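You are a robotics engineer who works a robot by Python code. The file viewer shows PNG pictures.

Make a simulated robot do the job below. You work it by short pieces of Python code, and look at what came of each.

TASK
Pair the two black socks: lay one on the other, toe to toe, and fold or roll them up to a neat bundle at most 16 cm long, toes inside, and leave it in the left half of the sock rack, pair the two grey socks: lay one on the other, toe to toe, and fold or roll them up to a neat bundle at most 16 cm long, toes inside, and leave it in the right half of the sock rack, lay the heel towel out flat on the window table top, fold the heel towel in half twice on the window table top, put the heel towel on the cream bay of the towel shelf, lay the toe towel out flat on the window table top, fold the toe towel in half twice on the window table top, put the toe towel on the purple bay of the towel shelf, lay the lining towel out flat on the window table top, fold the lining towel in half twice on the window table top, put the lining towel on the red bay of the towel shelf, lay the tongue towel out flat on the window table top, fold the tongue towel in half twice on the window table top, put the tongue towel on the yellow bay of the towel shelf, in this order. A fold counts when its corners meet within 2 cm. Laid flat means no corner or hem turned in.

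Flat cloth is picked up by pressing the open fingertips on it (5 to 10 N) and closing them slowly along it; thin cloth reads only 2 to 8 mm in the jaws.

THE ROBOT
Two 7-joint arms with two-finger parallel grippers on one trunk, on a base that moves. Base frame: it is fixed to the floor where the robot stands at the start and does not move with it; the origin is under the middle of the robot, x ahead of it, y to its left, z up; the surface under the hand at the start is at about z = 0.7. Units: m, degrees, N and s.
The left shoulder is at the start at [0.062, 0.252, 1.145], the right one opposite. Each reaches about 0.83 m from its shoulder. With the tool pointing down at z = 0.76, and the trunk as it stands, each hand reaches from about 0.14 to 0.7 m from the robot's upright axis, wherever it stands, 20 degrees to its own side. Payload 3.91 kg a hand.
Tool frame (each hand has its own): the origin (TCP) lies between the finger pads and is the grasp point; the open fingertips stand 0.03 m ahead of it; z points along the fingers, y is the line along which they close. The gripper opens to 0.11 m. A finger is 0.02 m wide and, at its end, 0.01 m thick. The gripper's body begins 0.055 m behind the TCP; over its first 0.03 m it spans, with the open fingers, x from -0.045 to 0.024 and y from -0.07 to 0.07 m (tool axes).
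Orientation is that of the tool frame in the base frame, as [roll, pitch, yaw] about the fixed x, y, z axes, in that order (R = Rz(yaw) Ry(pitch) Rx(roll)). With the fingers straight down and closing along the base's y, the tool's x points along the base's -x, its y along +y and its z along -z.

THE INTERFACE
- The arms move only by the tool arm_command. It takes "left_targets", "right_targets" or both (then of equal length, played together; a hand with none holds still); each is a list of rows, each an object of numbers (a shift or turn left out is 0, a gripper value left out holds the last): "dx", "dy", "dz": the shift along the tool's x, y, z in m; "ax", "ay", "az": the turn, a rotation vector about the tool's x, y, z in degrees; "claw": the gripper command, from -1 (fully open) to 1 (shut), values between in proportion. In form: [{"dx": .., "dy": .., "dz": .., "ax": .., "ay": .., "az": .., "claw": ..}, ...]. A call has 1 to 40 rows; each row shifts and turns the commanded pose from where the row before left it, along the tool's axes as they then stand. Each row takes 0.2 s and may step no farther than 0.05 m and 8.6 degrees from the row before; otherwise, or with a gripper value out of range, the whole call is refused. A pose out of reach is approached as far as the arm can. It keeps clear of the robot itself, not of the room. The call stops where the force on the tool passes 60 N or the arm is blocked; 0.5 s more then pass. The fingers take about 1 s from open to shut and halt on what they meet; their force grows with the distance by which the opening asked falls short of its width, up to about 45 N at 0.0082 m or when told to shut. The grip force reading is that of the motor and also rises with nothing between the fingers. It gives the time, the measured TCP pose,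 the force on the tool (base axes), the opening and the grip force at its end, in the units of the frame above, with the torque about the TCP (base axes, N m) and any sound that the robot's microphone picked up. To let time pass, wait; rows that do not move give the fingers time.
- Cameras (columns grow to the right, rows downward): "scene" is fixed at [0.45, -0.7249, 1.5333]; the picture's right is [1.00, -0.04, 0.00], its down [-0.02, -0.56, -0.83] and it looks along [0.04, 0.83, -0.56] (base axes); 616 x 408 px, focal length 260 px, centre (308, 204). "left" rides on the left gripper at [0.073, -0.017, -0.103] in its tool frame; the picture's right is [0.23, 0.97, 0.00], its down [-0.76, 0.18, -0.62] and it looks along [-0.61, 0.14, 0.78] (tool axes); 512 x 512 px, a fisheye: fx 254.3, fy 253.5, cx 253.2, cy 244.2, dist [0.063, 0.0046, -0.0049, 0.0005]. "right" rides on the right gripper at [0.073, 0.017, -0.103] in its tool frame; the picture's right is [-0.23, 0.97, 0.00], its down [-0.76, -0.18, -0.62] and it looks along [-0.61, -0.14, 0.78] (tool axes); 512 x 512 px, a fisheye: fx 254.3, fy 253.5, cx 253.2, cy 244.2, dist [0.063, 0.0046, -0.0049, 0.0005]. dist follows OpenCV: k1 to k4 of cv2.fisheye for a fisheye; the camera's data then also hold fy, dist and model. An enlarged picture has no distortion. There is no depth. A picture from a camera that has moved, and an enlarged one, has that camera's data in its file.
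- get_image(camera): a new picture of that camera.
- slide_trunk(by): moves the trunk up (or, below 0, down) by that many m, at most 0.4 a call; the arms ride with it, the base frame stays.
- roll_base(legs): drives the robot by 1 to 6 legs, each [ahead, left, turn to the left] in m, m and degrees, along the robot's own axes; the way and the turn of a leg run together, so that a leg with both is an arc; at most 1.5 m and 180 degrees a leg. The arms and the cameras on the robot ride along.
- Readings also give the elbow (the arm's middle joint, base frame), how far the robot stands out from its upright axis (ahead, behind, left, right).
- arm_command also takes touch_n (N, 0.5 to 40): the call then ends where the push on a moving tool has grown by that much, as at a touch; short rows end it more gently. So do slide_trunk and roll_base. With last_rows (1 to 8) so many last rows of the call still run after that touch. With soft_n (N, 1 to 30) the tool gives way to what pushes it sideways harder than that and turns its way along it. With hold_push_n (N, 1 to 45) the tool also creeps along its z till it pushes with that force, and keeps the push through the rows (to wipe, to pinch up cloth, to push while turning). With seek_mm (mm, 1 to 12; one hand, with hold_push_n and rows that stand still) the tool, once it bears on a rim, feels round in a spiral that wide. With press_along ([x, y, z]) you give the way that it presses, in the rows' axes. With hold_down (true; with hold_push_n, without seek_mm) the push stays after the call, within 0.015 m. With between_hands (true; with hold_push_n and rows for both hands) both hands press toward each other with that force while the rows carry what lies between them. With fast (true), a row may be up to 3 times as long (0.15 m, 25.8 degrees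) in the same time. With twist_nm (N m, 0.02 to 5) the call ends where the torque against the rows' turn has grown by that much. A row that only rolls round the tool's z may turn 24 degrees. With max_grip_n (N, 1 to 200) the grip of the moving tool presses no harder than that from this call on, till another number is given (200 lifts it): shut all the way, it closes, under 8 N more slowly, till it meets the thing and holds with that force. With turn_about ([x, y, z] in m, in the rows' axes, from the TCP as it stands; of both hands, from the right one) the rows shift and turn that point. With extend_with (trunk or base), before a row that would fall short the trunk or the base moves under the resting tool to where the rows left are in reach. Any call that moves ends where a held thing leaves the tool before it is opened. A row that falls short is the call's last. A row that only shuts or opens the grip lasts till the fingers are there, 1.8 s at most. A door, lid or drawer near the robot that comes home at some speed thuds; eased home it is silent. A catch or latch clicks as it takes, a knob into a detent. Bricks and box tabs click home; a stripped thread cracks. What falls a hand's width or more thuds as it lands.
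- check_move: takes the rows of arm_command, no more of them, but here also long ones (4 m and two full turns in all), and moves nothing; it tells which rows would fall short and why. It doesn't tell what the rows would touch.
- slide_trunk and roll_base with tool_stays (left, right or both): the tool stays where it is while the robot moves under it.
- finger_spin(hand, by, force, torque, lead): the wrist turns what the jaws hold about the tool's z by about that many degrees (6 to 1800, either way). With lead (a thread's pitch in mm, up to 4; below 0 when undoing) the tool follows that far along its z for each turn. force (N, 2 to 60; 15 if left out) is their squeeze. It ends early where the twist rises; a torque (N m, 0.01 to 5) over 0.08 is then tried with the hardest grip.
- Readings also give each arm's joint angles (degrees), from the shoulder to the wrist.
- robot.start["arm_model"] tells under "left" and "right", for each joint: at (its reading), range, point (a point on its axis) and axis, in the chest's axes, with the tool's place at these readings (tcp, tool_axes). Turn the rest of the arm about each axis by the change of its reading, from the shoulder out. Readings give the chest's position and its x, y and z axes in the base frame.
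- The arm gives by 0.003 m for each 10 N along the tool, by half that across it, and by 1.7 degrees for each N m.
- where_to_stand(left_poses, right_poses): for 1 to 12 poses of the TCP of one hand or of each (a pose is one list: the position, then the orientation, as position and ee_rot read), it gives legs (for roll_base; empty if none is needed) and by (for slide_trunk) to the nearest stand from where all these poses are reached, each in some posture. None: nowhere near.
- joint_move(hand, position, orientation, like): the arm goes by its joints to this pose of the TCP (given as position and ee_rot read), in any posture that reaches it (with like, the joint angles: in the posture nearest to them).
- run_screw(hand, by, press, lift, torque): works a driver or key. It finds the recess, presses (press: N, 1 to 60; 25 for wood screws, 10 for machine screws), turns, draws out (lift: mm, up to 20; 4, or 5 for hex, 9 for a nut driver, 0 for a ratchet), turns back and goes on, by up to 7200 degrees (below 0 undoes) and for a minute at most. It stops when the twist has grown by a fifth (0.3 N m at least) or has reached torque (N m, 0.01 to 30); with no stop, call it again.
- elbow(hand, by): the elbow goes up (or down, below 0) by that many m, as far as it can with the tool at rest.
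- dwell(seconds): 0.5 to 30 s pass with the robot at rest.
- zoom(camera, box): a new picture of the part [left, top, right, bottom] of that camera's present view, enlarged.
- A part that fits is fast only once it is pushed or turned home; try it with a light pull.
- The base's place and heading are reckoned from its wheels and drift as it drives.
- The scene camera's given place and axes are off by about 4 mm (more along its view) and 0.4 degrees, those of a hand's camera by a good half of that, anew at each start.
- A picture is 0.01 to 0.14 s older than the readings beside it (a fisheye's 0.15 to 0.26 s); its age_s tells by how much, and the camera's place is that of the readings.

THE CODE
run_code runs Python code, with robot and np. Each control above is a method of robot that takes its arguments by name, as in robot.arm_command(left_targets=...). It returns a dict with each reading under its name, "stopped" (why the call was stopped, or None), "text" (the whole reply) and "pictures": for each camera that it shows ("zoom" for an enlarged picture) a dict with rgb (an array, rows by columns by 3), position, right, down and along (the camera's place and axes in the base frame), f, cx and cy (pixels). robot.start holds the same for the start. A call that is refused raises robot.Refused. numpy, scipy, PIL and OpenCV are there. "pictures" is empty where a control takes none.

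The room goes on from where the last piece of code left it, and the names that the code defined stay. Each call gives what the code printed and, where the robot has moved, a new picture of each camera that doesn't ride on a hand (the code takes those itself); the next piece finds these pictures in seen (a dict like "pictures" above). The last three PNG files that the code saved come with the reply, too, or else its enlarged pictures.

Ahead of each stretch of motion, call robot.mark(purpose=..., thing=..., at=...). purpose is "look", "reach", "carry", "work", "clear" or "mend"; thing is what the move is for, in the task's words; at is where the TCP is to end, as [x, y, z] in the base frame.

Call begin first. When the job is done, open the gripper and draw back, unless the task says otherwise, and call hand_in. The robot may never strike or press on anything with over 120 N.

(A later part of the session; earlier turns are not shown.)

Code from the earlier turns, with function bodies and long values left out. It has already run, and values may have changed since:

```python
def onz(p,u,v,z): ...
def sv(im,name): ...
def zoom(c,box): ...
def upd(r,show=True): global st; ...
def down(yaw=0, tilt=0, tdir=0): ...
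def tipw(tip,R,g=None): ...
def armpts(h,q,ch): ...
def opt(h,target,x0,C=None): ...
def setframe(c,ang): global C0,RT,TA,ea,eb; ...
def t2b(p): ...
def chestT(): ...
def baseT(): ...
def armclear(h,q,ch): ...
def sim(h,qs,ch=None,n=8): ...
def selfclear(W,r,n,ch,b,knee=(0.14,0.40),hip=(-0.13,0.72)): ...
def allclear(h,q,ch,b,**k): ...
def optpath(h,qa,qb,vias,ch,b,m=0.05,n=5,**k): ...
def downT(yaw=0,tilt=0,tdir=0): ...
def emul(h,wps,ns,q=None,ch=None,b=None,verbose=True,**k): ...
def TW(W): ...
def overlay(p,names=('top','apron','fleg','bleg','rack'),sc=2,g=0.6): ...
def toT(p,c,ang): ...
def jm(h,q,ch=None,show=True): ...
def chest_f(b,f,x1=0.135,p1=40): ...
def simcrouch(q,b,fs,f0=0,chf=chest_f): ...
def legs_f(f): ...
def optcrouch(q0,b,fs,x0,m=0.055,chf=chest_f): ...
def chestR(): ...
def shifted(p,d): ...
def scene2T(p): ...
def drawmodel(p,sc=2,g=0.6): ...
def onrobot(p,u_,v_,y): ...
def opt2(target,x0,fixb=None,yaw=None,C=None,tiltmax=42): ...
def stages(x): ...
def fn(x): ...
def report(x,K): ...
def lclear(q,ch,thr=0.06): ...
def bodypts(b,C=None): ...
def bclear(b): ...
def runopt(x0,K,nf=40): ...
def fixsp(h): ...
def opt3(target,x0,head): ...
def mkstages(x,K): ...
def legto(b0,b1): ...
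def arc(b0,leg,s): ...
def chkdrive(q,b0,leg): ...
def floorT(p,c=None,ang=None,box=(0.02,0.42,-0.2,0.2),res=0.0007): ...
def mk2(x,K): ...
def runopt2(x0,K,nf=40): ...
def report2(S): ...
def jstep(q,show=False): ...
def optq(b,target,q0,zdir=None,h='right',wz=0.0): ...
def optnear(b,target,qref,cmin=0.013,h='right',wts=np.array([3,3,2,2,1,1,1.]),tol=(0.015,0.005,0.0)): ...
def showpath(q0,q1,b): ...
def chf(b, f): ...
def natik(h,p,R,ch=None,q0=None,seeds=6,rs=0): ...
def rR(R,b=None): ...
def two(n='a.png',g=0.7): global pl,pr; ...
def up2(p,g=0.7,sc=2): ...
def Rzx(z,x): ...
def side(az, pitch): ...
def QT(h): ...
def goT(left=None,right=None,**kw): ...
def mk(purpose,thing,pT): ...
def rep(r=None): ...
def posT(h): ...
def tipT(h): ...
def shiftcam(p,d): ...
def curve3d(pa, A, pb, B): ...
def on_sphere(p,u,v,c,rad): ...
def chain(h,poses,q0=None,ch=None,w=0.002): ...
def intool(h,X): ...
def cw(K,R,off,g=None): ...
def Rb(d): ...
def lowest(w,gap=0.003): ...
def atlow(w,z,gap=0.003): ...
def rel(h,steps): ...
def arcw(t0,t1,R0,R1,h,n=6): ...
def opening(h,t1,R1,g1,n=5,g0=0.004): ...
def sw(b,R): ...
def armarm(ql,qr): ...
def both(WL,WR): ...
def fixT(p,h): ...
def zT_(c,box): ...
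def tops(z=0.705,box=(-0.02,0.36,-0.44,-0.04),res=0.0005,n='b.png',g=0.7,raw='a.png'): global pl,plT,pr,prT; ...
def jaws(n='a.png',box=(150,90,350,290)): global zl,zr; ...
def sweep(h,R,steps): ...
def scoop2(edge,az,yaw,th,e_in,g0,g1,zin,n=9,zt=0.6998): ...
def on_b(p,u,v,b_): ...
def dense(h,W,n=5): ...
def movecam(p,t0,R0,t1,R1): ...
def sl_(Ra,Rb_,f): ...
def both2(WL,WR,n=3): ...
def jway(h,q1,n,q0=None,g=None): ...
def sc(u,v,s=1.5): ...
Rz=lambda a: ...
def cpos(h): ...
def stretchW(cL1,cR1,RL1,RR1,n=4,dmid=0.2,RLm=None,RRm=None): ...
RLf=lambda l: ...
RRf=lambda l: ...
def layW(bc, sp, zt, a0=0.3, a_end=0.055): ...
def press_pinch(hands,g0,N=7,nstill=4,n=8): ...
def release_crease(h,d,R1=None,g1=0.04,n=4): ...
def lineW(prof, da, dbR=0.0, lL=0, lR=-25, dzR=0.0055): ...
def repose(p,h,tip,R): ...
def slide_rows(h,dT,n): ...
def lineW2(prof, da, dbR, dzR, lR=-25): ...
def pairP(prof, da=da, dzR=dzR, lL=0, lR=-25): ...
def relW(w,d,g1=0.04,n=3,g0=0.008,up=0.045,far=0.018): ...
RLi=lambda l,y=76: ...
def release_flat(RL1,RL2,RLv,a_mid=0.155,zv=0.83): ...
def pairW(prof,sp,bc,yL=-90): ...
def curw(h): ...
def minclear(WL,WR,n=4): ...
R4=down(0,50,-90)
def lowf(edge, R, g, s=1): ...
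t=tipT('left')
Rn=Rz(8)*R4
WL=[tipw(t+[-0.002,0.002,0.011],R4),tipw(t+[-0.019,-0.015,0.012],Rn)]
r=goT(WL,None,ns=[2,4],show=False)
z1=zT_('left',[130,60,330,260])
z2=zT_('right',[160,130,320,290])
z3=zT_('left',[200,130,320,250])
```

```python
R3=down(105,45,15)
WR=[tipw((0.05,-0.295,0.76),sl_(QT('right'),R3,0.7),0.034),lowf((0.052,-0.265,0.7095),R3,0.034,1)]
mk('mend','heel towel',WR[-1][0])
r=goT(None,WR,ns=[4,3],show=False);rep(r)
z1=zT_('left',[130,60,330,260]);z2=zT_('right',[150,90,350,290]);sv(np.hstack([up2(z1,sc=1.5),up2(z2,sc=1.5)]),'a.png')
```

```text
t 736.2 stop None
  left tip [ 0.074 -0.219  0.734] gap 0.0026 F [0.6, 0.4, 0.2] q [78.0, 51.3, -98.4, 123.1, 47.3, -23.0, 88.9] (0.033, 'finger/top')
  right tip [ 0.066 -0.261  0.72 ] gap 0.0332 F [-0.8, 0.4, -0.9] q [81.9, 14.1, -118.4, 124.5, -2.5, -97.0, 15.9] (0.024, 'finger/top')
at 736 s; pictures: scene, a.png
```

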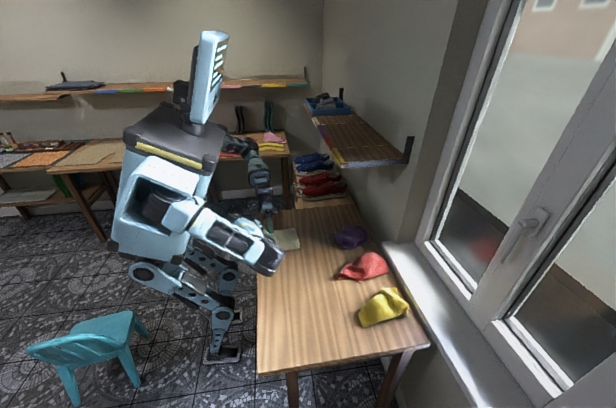

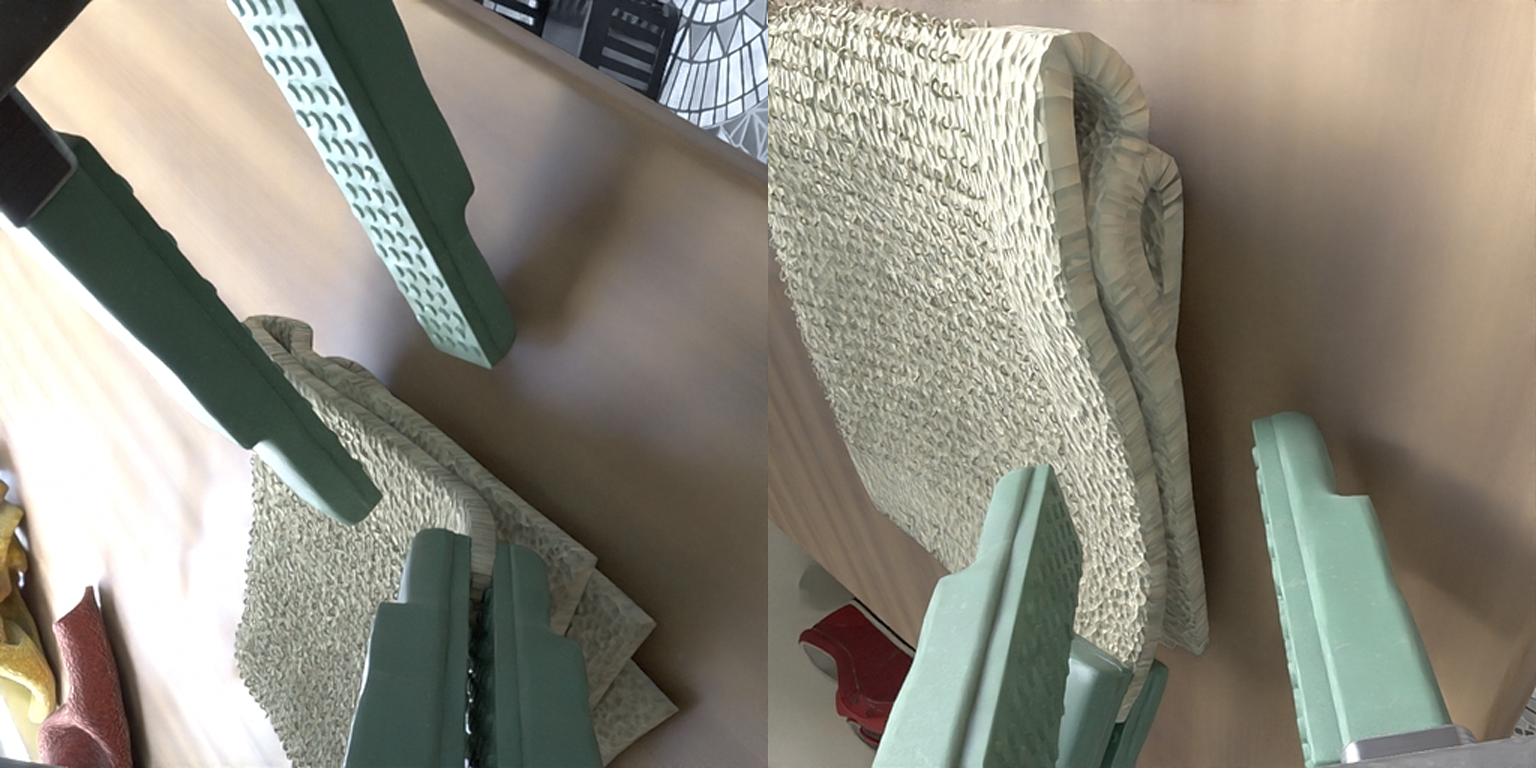

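```python
WR=[lowf((0.073,-0.260,0.7075),R3,0.034),lowf((0.080,-0.258,0.712),R3,0.028),lowf((0.081,-0.258,0.715),R3,0.018),lowf((0.081,-0.258,0.717),R3,0.007),lowf((0.081,-0.258,0.717),R3,0.006)[:2]+(0.0,)]
mk('mend','heel towel',WR[-1][0])
r=goT(None,WR,ns=[3,2,1,1,2],show=False);rep(r)
z1=zT_('left',[130,60,330,260]);z2=zT_('right',[150,90,350,290]);sv(np.hstack([up2(z1,sc=1.5),up2(z2,sc=1.5)]),'a.png')
```

```text
t 743.4 stop None
  left tip [ 0.073 -0.22   0.734] gap 0.0026 F [0.4, -1.4, -1.3] q [78.0, 51.1, -98.5, 123.0, 47.4, -23.0, 88.9] (0.033, 'finger/top')
  right tip [ 0.083 -0.26   0.721] gap 0.0062 F [0.8, 2.9, 2.3] q [82.8, 14.6, -116.7, 122.9, -1.2, -94.4, 14.6] (0.024, 'finger/top')
at 743 s; pictures: scene, a.png
```

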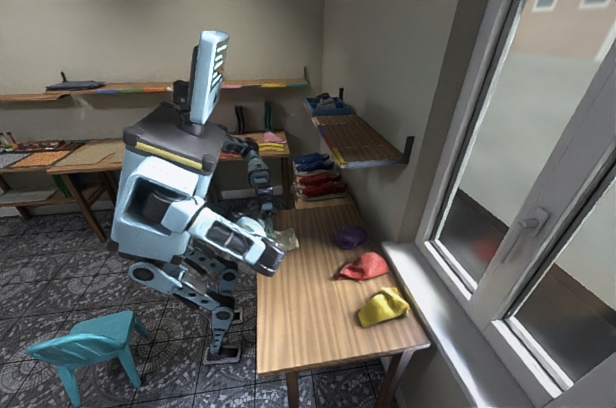

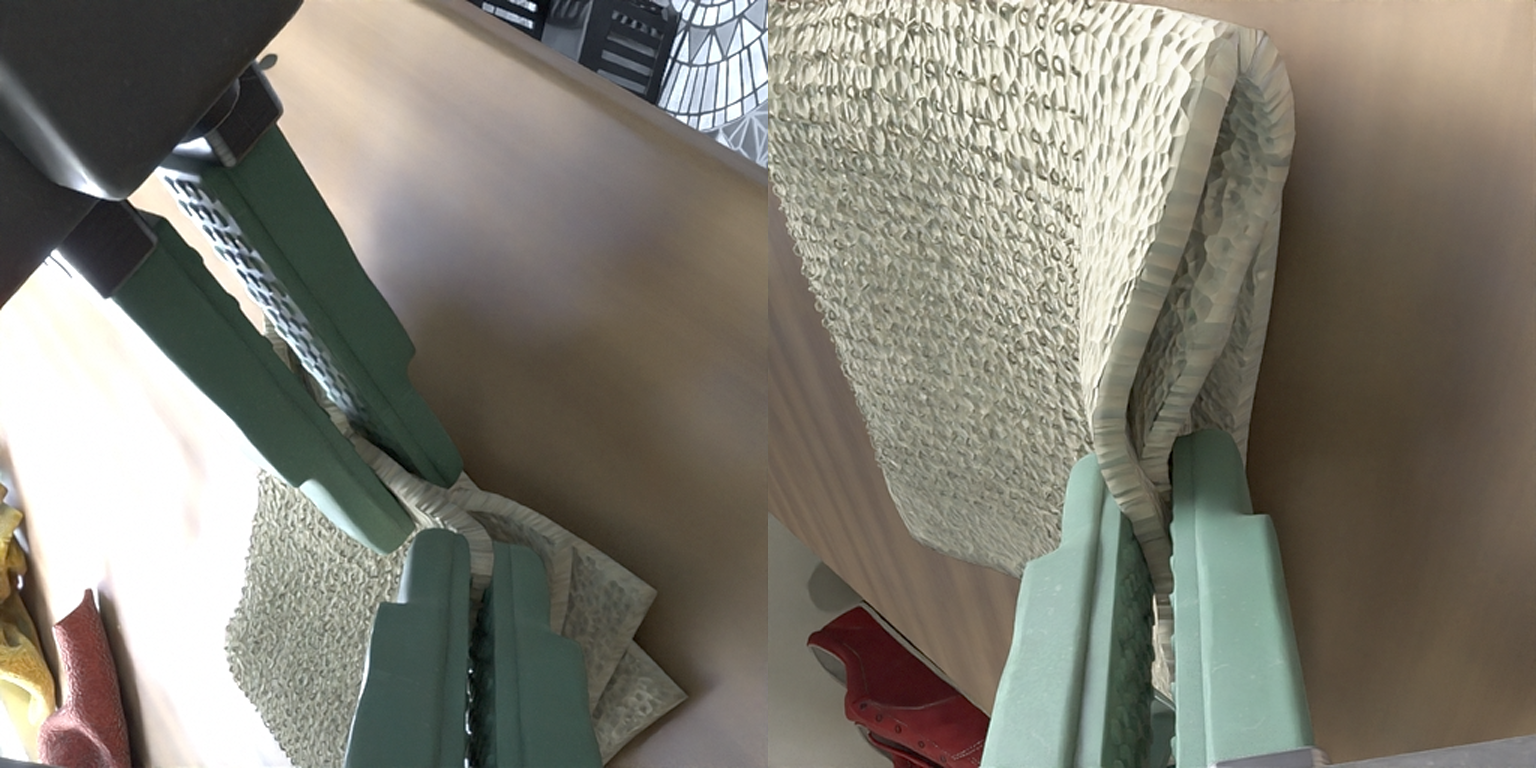

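```python
t=tipT('left');Rl=QT('left')
WL=[tipw(t+[0,-0.002,0.003],Rl,0.012),tipw(t+[0,0.014,0.016],Rl,0.016),tipw((0.088,-0.165,0.775),down(0,32,-90),0.03)]
mk('mend','heel towel',WL[-1][0])
r=goT(WL,None,ns=[2,2,3],show=False);rep(r)
z1=zT_('left',[170,80,290,200]);z2=zT_('right',[150,90,350,290]);sv(np.hstack([up2(z1,sc=1.5),up2(z2,sc=1.5)]),'a.png')
```

```text
t 745.3 stop None
  left tip [ 0.089 -0.163  0.776] gap 0.0305 F [-0.6, 0.4, 0.7] q [99.2, 53.4, -104.9, 128.7, 68.5, -43.3, 78.4] (0.089, 'finger/top')
  right tip [ 0.083 -0.26   0.721] gap 0.0061 F [0.5, -0.3, 0.5] q [82.7, 14.6, -116.8, 122.8, -1.1, -94.5, 14.6] (0.024, 'finger/top')
at 745 s; pictures: scene, a.png
```

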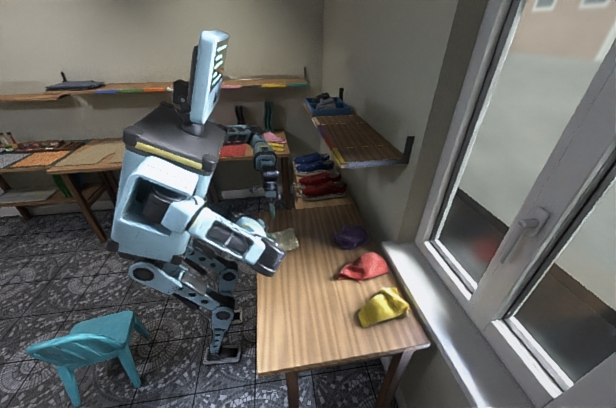

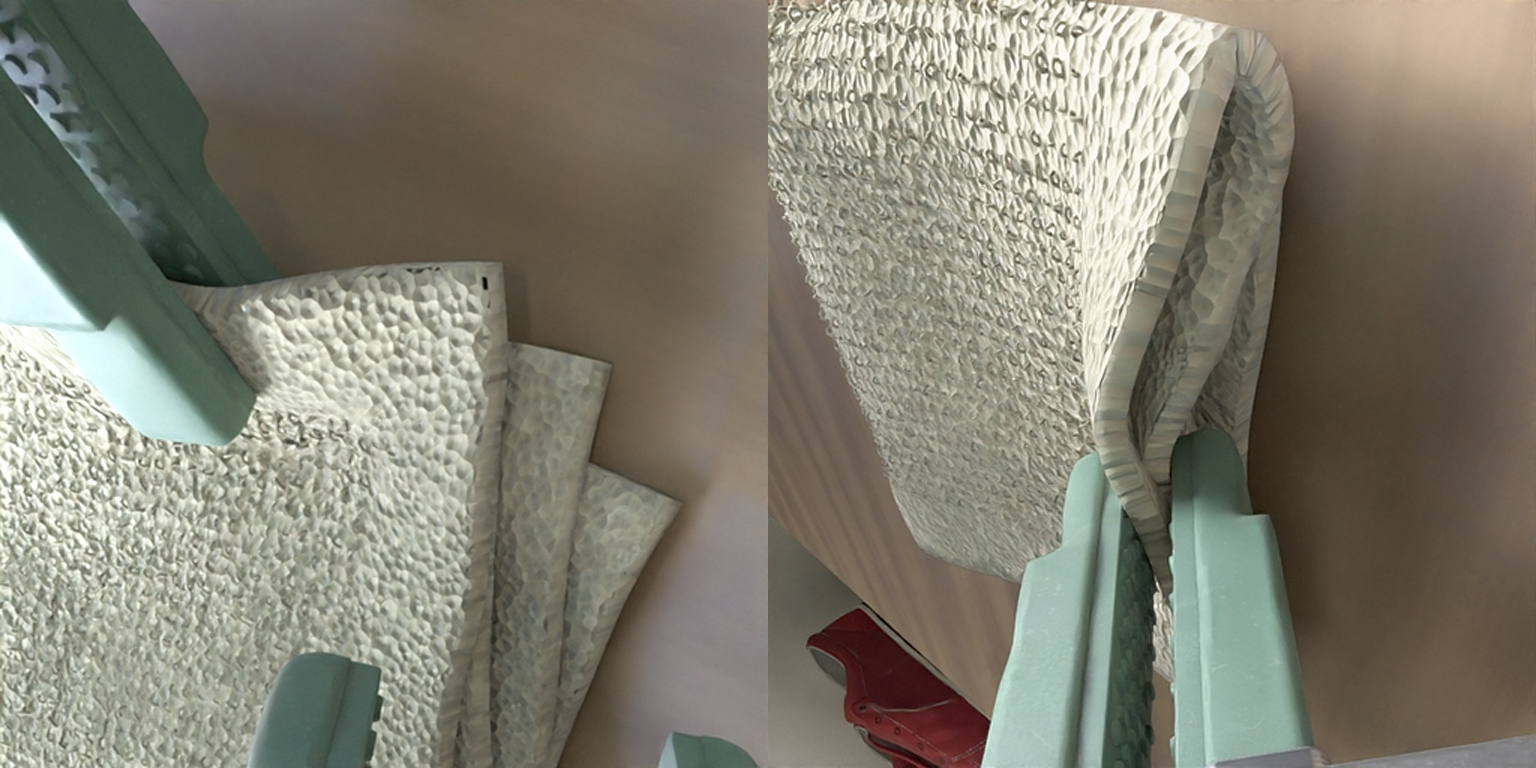

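```python
for nm,(u,v),zs in (('1',(680,503),(0.702,0.704)),('2',(610,365),(0.706,0.708)),('4',(500,265),(0.72,0.726,0.732))): print(nm,[onz(z1,u/1.5,v/1.5,z).round(4) for z in zs])
p=zoom('scene',[262,222,312,262]);sv(up2(p,0.8,2),'b.png');pS=scene2T(p)
tops(0.712,box=(0.0,0.24,-0.36,-0.12),res=0.0003,raw=None,n='a.png')
```

```text
1 [array([ 0.0757, -0.1822,  0.702 ]), array([ 0.0751, -0.1814,  0.704 ])]
2 [array([ 0.0603, -0.1975,  0.706 ]), array([ 0.0598, -0.1965,  0.708 ])]
4 [array([ 0.0504, -0.2108,  0.72  ]), array([ 0.0492, -0.2072,  0.726 ]), array([ 0.048 , -0.2037,  0.732 ])]
at 745 s; pictures: b.png, a.png
```

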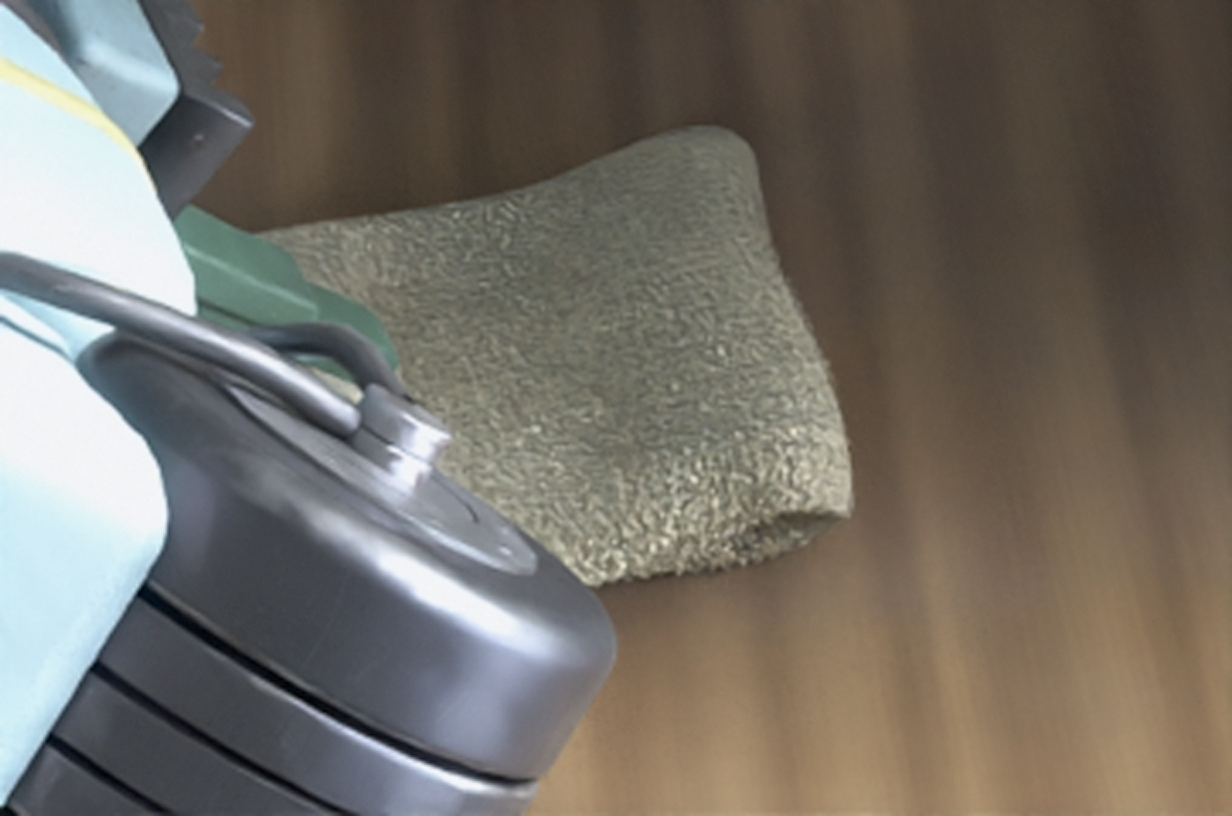

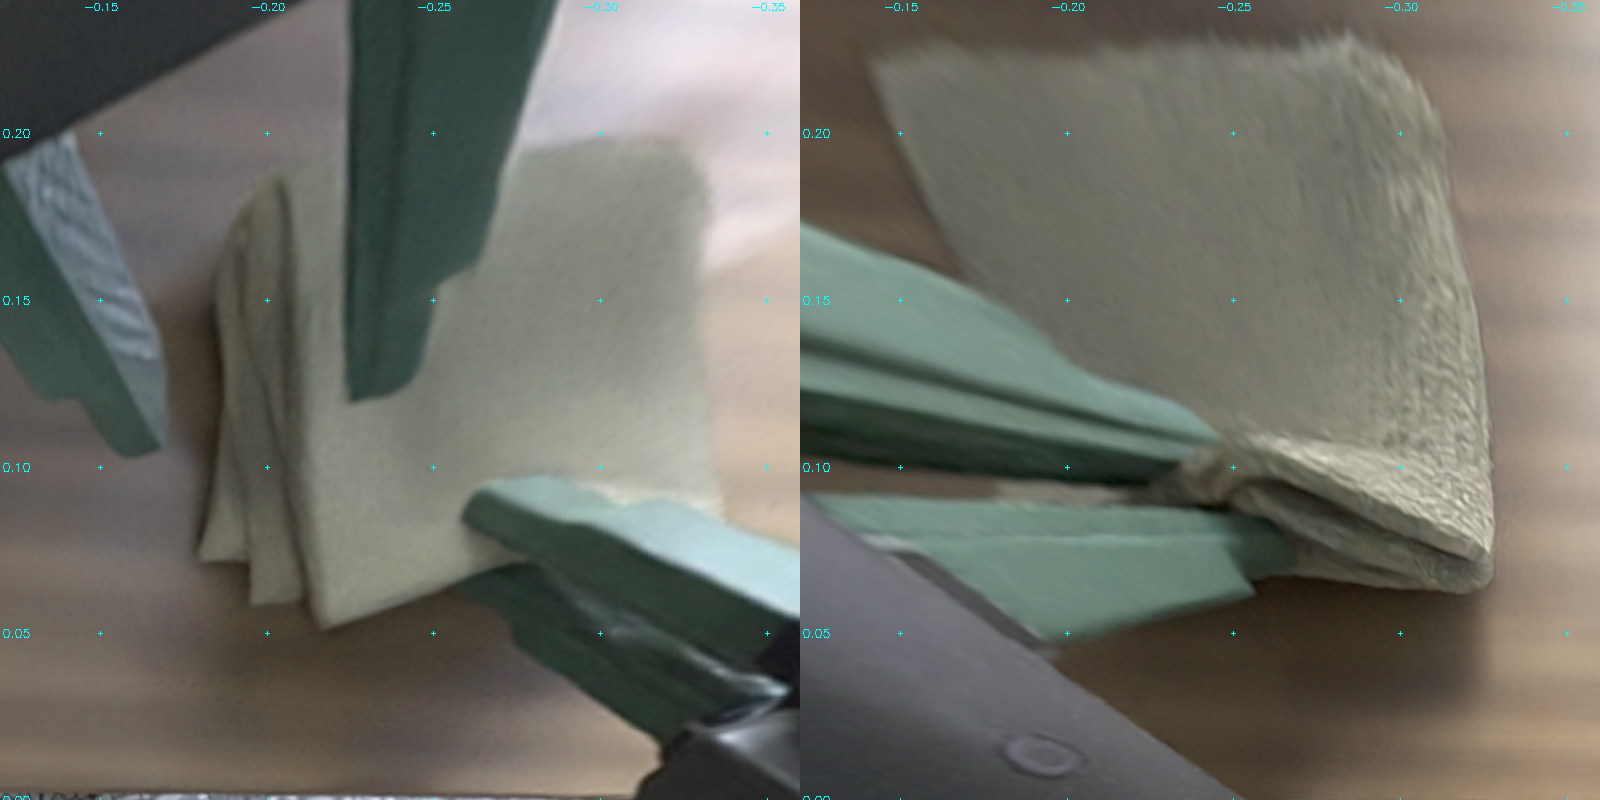

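```python
Rr0=QT('right')
arcU=[(0.105,-0.255,0.772,-18),(0.175,-0.250,0.812,-40),(0.255,-0.250,0.795,-58),(0.298,-0.250,0.765,-65)]
WR=[tipw((a,b,z),Rb(l)*Rr0) for a,b,z,l in arcU]
WL=[tipw((0.085,-0.15,0.78),down(0,30,-90))]*1+[tipw((0.08,-0.145,0.78),down(0,28,-90))]*3
if minclear(WL,WR)>0.015:
    mk('mend','heel towel',WR[-1][0])
    r=goT(WL,WR,ns=[3,3,3,3],show=False);rep(r)
    tops(0.707,box=(0.0,0.32,-0.40,-0.08),res=0.0004)
```

```text
armarm (0.057, 'body', 'body', 4) L (0.089, 'finger/top', 0) R (0.04, 'finger/top', 0) err 0
t 748.3 stop None
  left tip [ 0.079 -0.145  0.779] gap 0.0305 F [0.2, -0.7, -0.4] q [100.8, 55.2, -105.1, 131.4, 68.4, -47.9, 79.6] (0.096, 'finger/top')
  right tip [ 0.299 -0.248  0.765] gap 0.0045 F [-0.2, -0.6, 0.2] q [99.3, -12.5, -78.6, 18.8, 89.4, -90.6, -70.1] (0.056, 'fore/shelf')
at 748 s; pictures: scene, b.png, a.png
```

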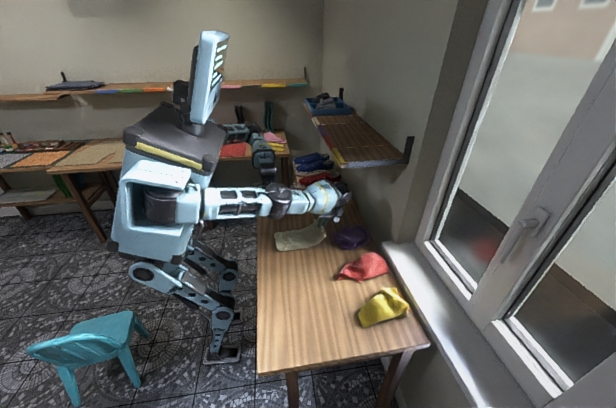

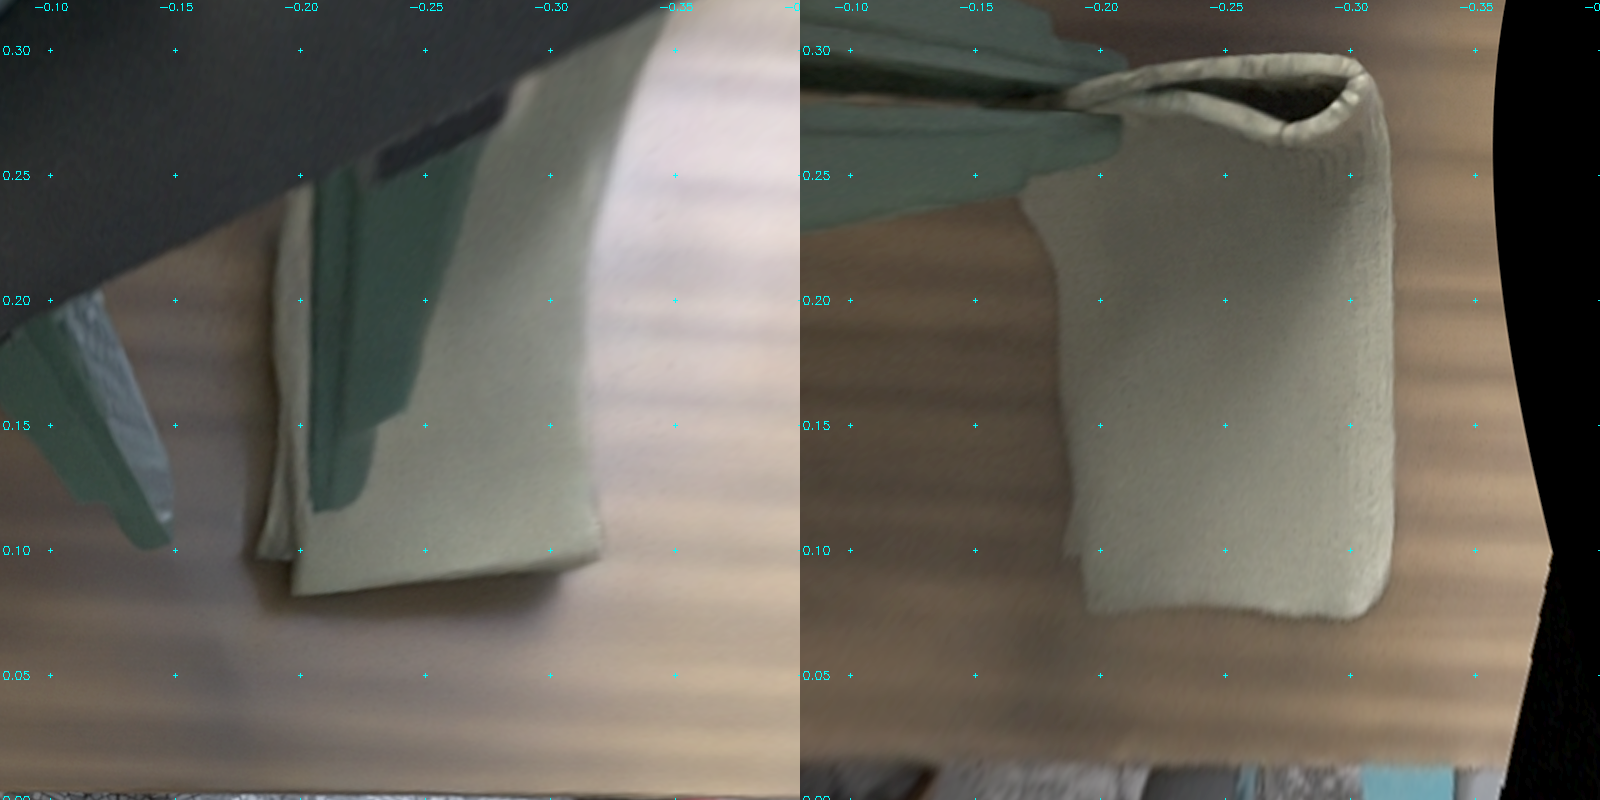

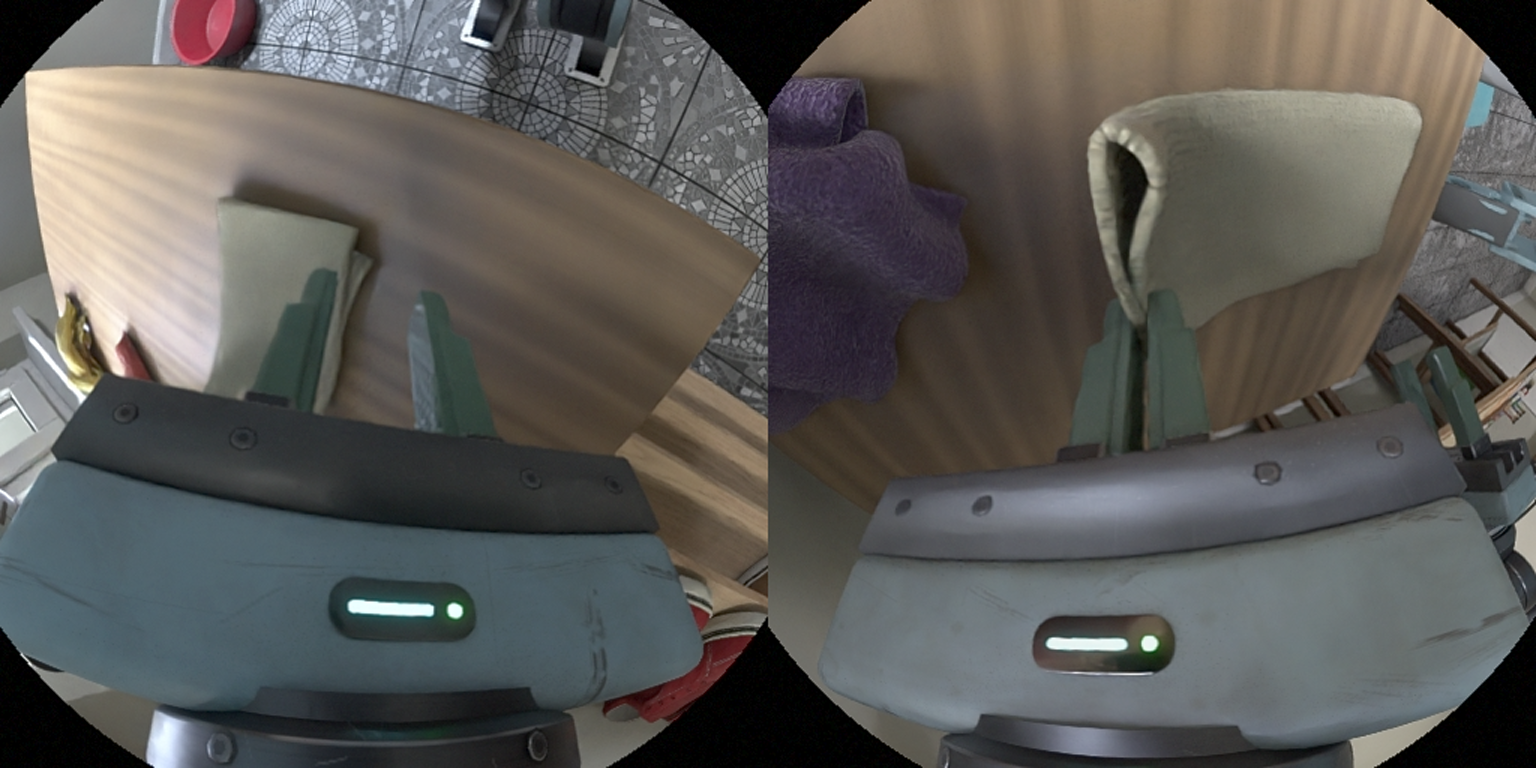

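```python
z1=zT_('left',[190,120,280,210]);z2=zT_('right',[190,150,310,270]);sv(np.hstack([up2(z1,sc=1.5),up2(z2,sc=1.5)]),'a.png')
p=zoom('scene',[268,205,338,260]);sv(up2(p,0.8,2),'b.png');pS=scene2T(p)
```

```text
at 748 s; pictures: a.png, b.png
```

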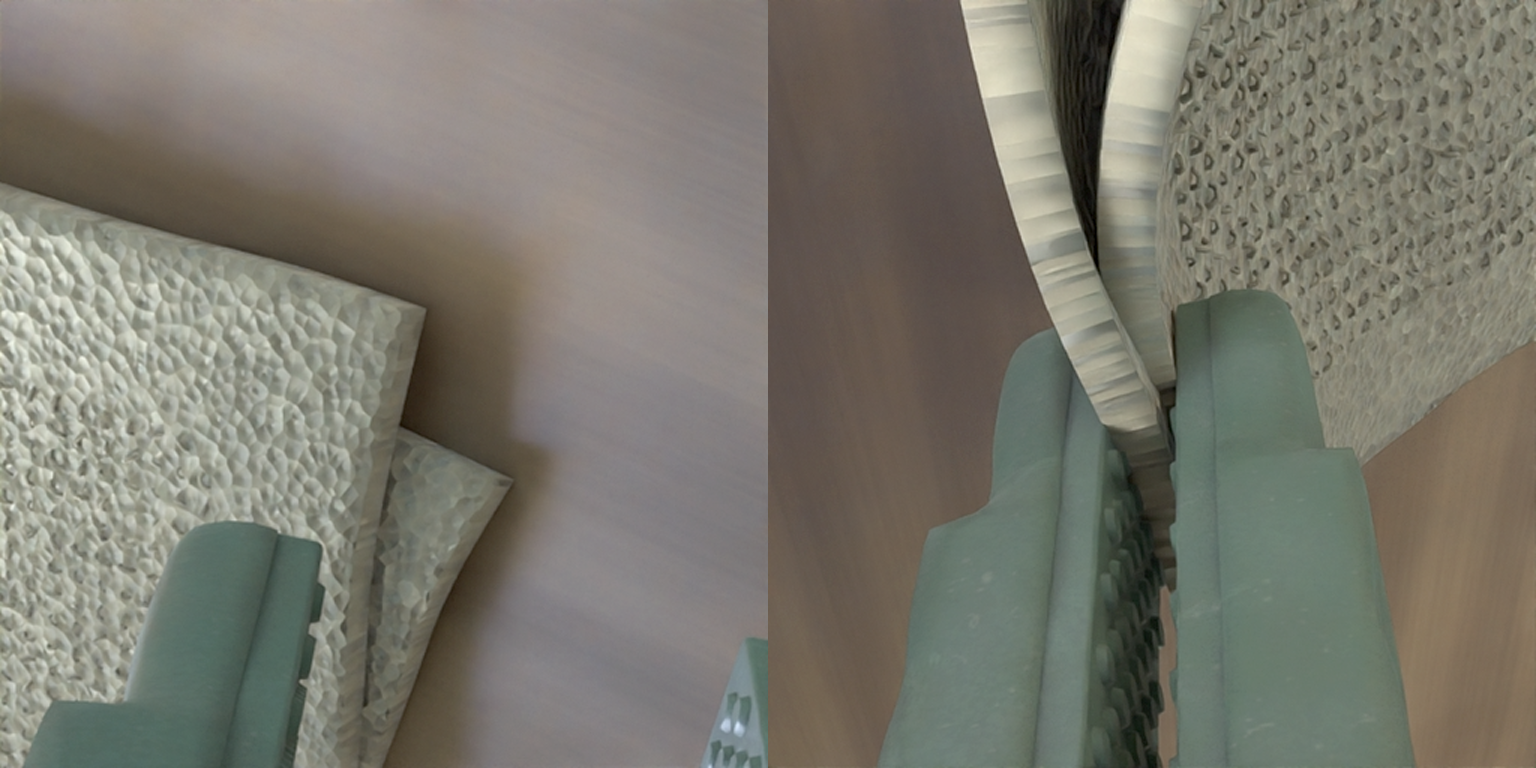

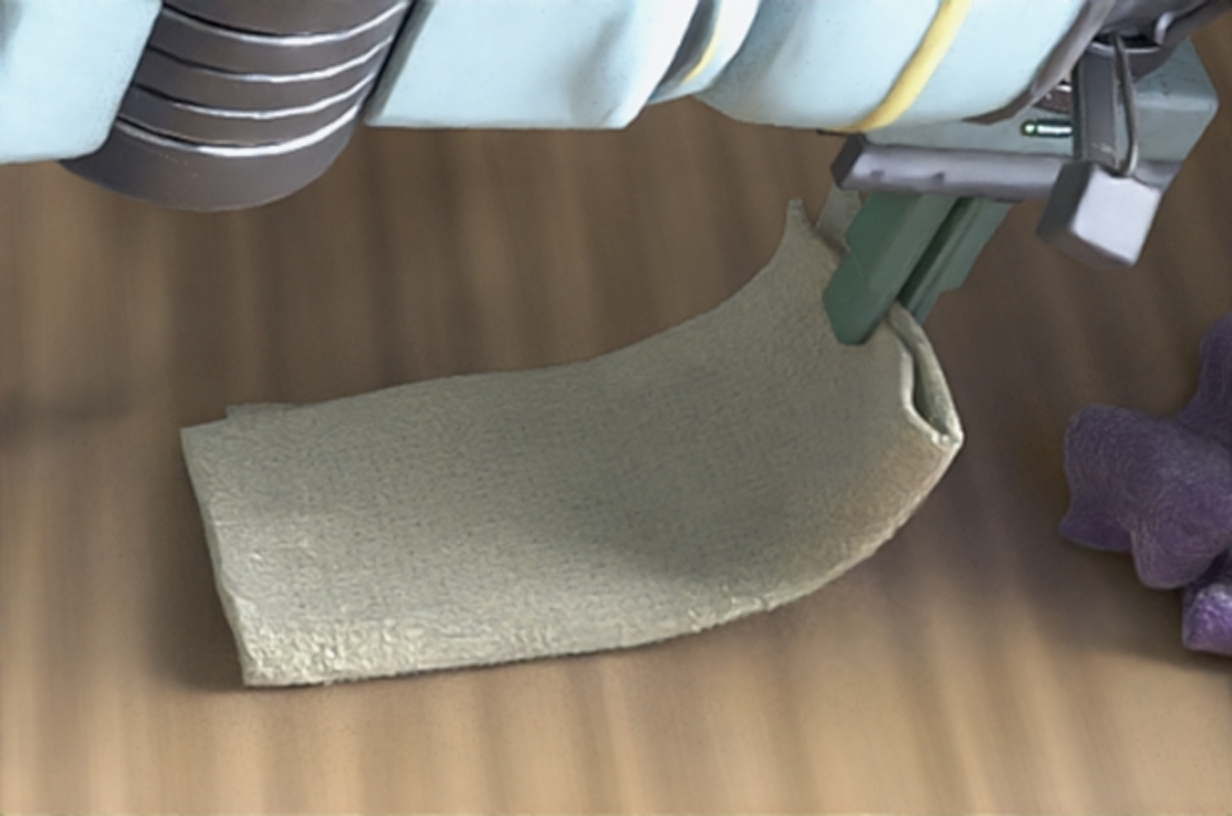

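```python
Rp=down(0,8,-90)
print([onz(z1,u/1.5,v/1.5,z).round(4) for u,v,z in((511,482,0.704),(424,310,0.7075),(400,430,0.706),(368,700,0.706),(420,650,0.704))])
WL=[lowf((0.107,-0.190,0.73),Rp,0.05),lowf((0.108,-0.1935,0.708),Rp,0.05)]
mk('mend','heel towel',WL[-1][0])
r=goT(WL,None,ns=[3,3],show=False);rep(r)
z1=zT_('left',[210,120,370,280]);sv(up2(z1,sc=2),'a.png')
```

```text
[array([ 0.0986, -0.182 ,  0.704 ]), array([ 0.0824, -0.1958,  0.7075]), array([ 0.0975, -0.1966,  0.706 ]), array([ 0.1332, -0.1936,  0.706 ]), array([ 0.1244, -0.1888,  0.704 ])]
t 749.9 stop None
  left tip [ 0.108 -0.218  0.712] gap 0.0506 F [-1.1, -0.6, -0.7] q [100.1, 25.3, -108.3, 112.2, 64.6, -65.5, 94.1] (0.037, 'finger/top')
  right tip [ 0.298 -0.247  0.764] gap 0.0045 F [0.0, 0.1, -0.7] q [100.1, -13.8, -81.8, 15.8, 93.1, -90.4, -71.7] (0.056, 'fore/shelf')
at 750 s; pictures: scene, a.png
```

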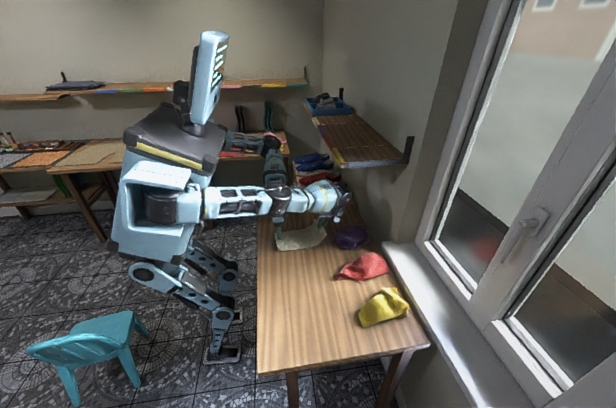

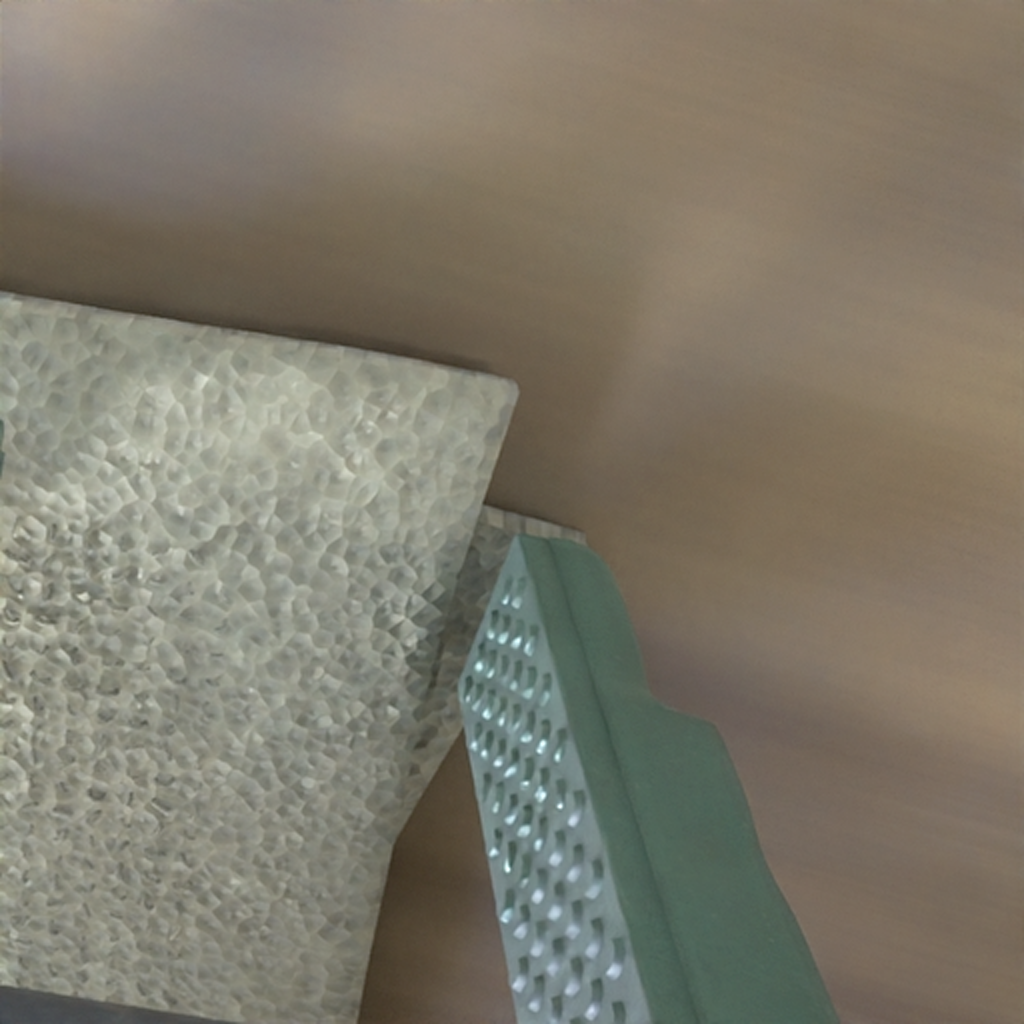

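```python
mk('mend','heel towel',posT('left')+[-0.013,-0.004,-0.004])
rows=slide_rows('left',(0,-0.0015,0),1)+[dict()]*4+slide_rows('left',(-0.013,-0.003,0),5)
r=upd(robot.arm_command(left_targets=rows,hold_push_n=4),False);rep(r)
z1=zT_('left',[210,120,370,280]);sv(up2(z1,sc=2),'a.png')
p=zoom('scene',[268,205,338,260]);sv(up2(p,0.8,2),'b.png');pS=scene2T(p)
```

```text
t 752.3 stop None
  left tip [ 0.095 -0.224  0.708] gap 0.0494 F [1.0, 1.6, 4.4] q [98.9, 24.7, -108.5, 113.6, 62.4, -66.2, 96.5] (0.034, 'finger/top')
  right tip [ 0.298 -0.247  0.764] gap 0.0045 F [-0.1, -0.1, -0.5] q [100.1, -13.7, -81.8, 16.0, 93.0, -90.4, -71.6] (0.056, 'fore/shelf')
at 752 s; pictures: scene, a.png, b.png
```

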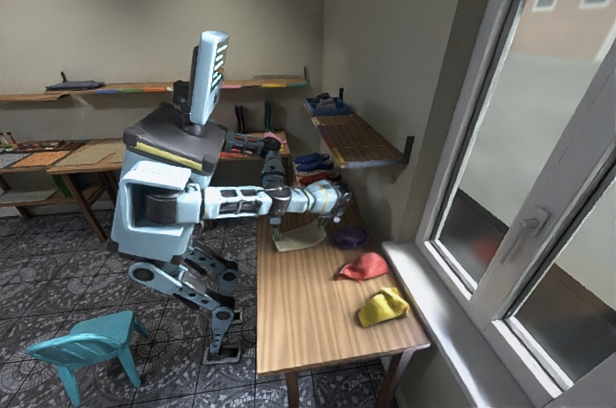

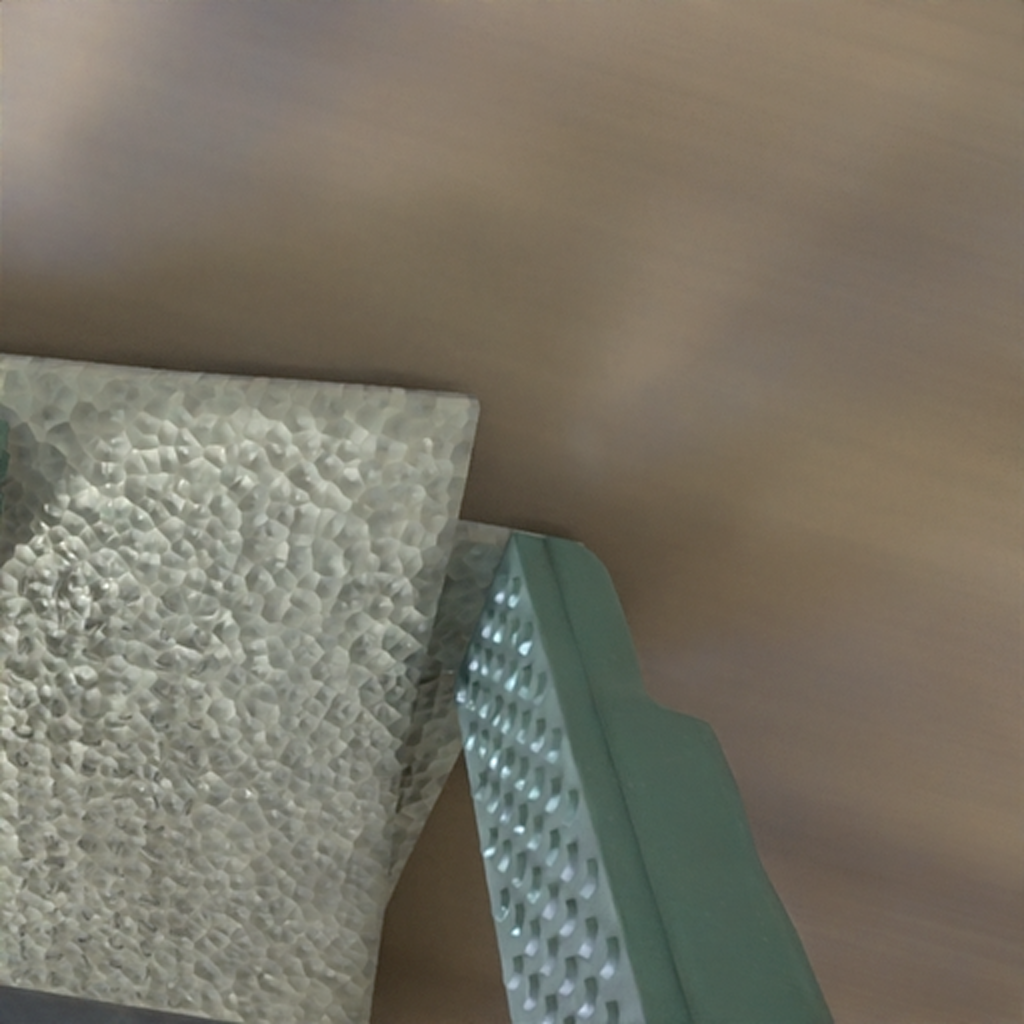

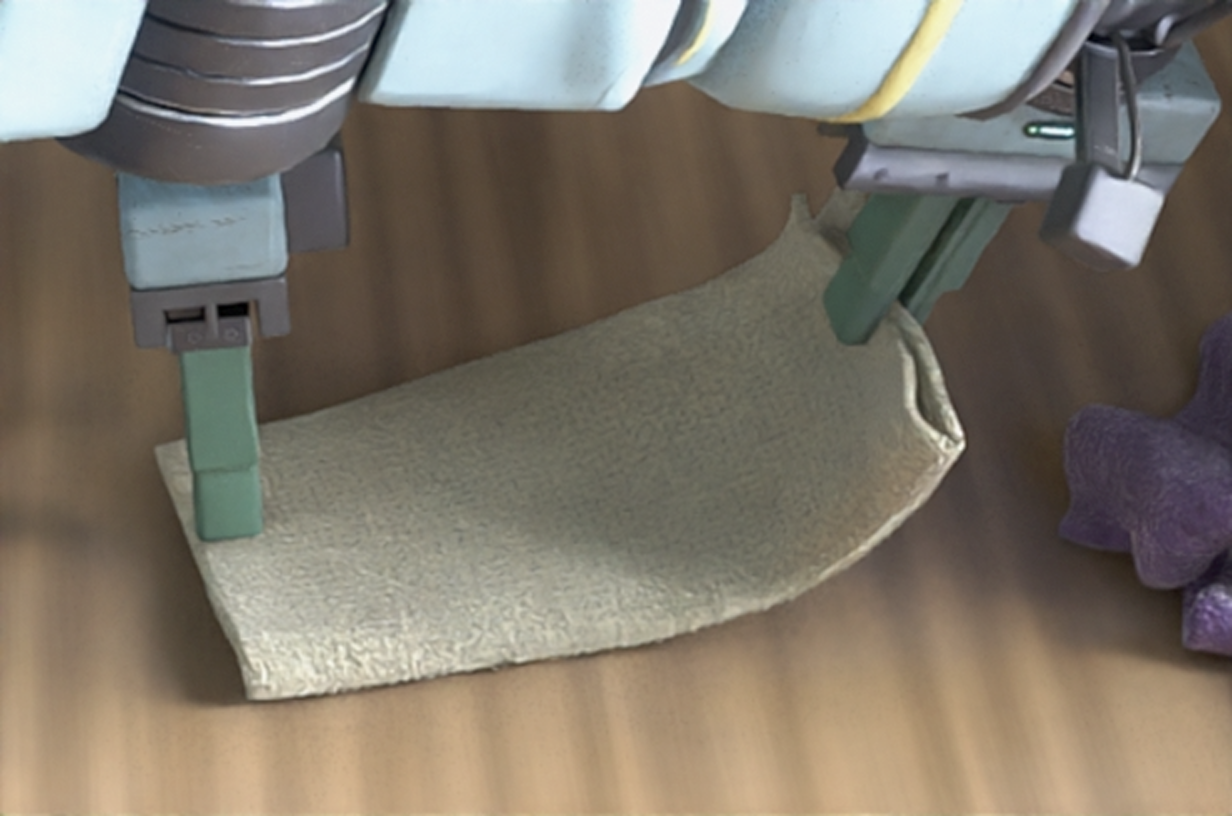

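```python
c2=onz(z1,478/2,400/2,0.7075);c1=onz(z1,585/2,541/2,0.703);print(c1.round(4),c2.round(4))
az=-30;d=np.array([np.cos(np.radians(az)),np.sin(np.radians(az)),0]);R2=down(-90+az+180,25,az)
for y in (-90+az,90+az):
    R2=down(y,25,az);s=1 if R2.apply([0,1,0])[2]<0 else -1
    e0=c2+[0,-0.006,0]-d*0.012;e0[2]=0.7045
    WL=[tipw(tipT('left')+[0,0.003,0.02],QT('left')),lowf(e0+[0,0,0.035]-d*0.01,sl_(QT('left'),R2,0.7),0.036,s),lowf(e0,R2,0.036,s)]
    print(y,s);minclear(WL,None);goT(WL,None,ns=[1,4,3],check=True)
```

```text
[ 0.085  -0.1897  0.703 ] [ 0.072  -0.2053  0.7075]
-120 -1
armarm (0.117, 'fore', 'elbow', 4) L (0.029, 'finger/top', 11) R (0.056, 'fore/shelf', 0) err 0
[1, 11, 5] every row is in reach
60 1
armarm (0.121, 'fore', 'fore', 3) L (0.029, 'finger/top', 11) R (0.056, 'fore/shelf', 0) err 0
[1, 6, 3] every row is in reach
at 752 s; pictures: scene
```

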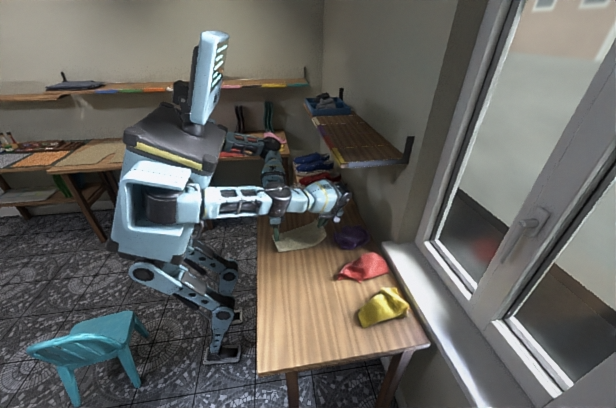

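```python
R2=down(-120,25,az);s=-1
WL=[tipw(tipT('left')+[0,0.003,0.02],QT('left')),lowf(e0+[0,0,0.035]-d*0.01,sl_(QT('left'),R2,0.8),0.036,s),lowf(e0,R2,0.036,s)]
mk('mend','heel towel',WL[-1][0])
r=goT(WL,None,ns=[1,11,4],show=False);rep(r)
z1=zT_('left',[170,110,350,290]);z2=zT_('right',[350,110,450,210]);sv(np.hstack([up2(z1,sc=1.5),up2(z2,sc=1.5)]),'a.png')
```

```text
t 756.4 stop None
  left tip [ 0.076 -0.212  0.711] gap 0.0354 F [-0.2, 2.7, 6.8] q [107.7, 19.3, -129.5, 128.8, 26.6, -68.3, 13.1] (0.029, 'finger/top')
  right tip [ 0.298 -0.247  0.764] gap 0.0045 F [-0.9, 0.2, 0.1] q [100.1, -13.1, -81.7, 17.3, 92.9, -90.4, -70.9] (0.056, 'fore/shelf')
at 756 s; pictures: scene, a.png
```

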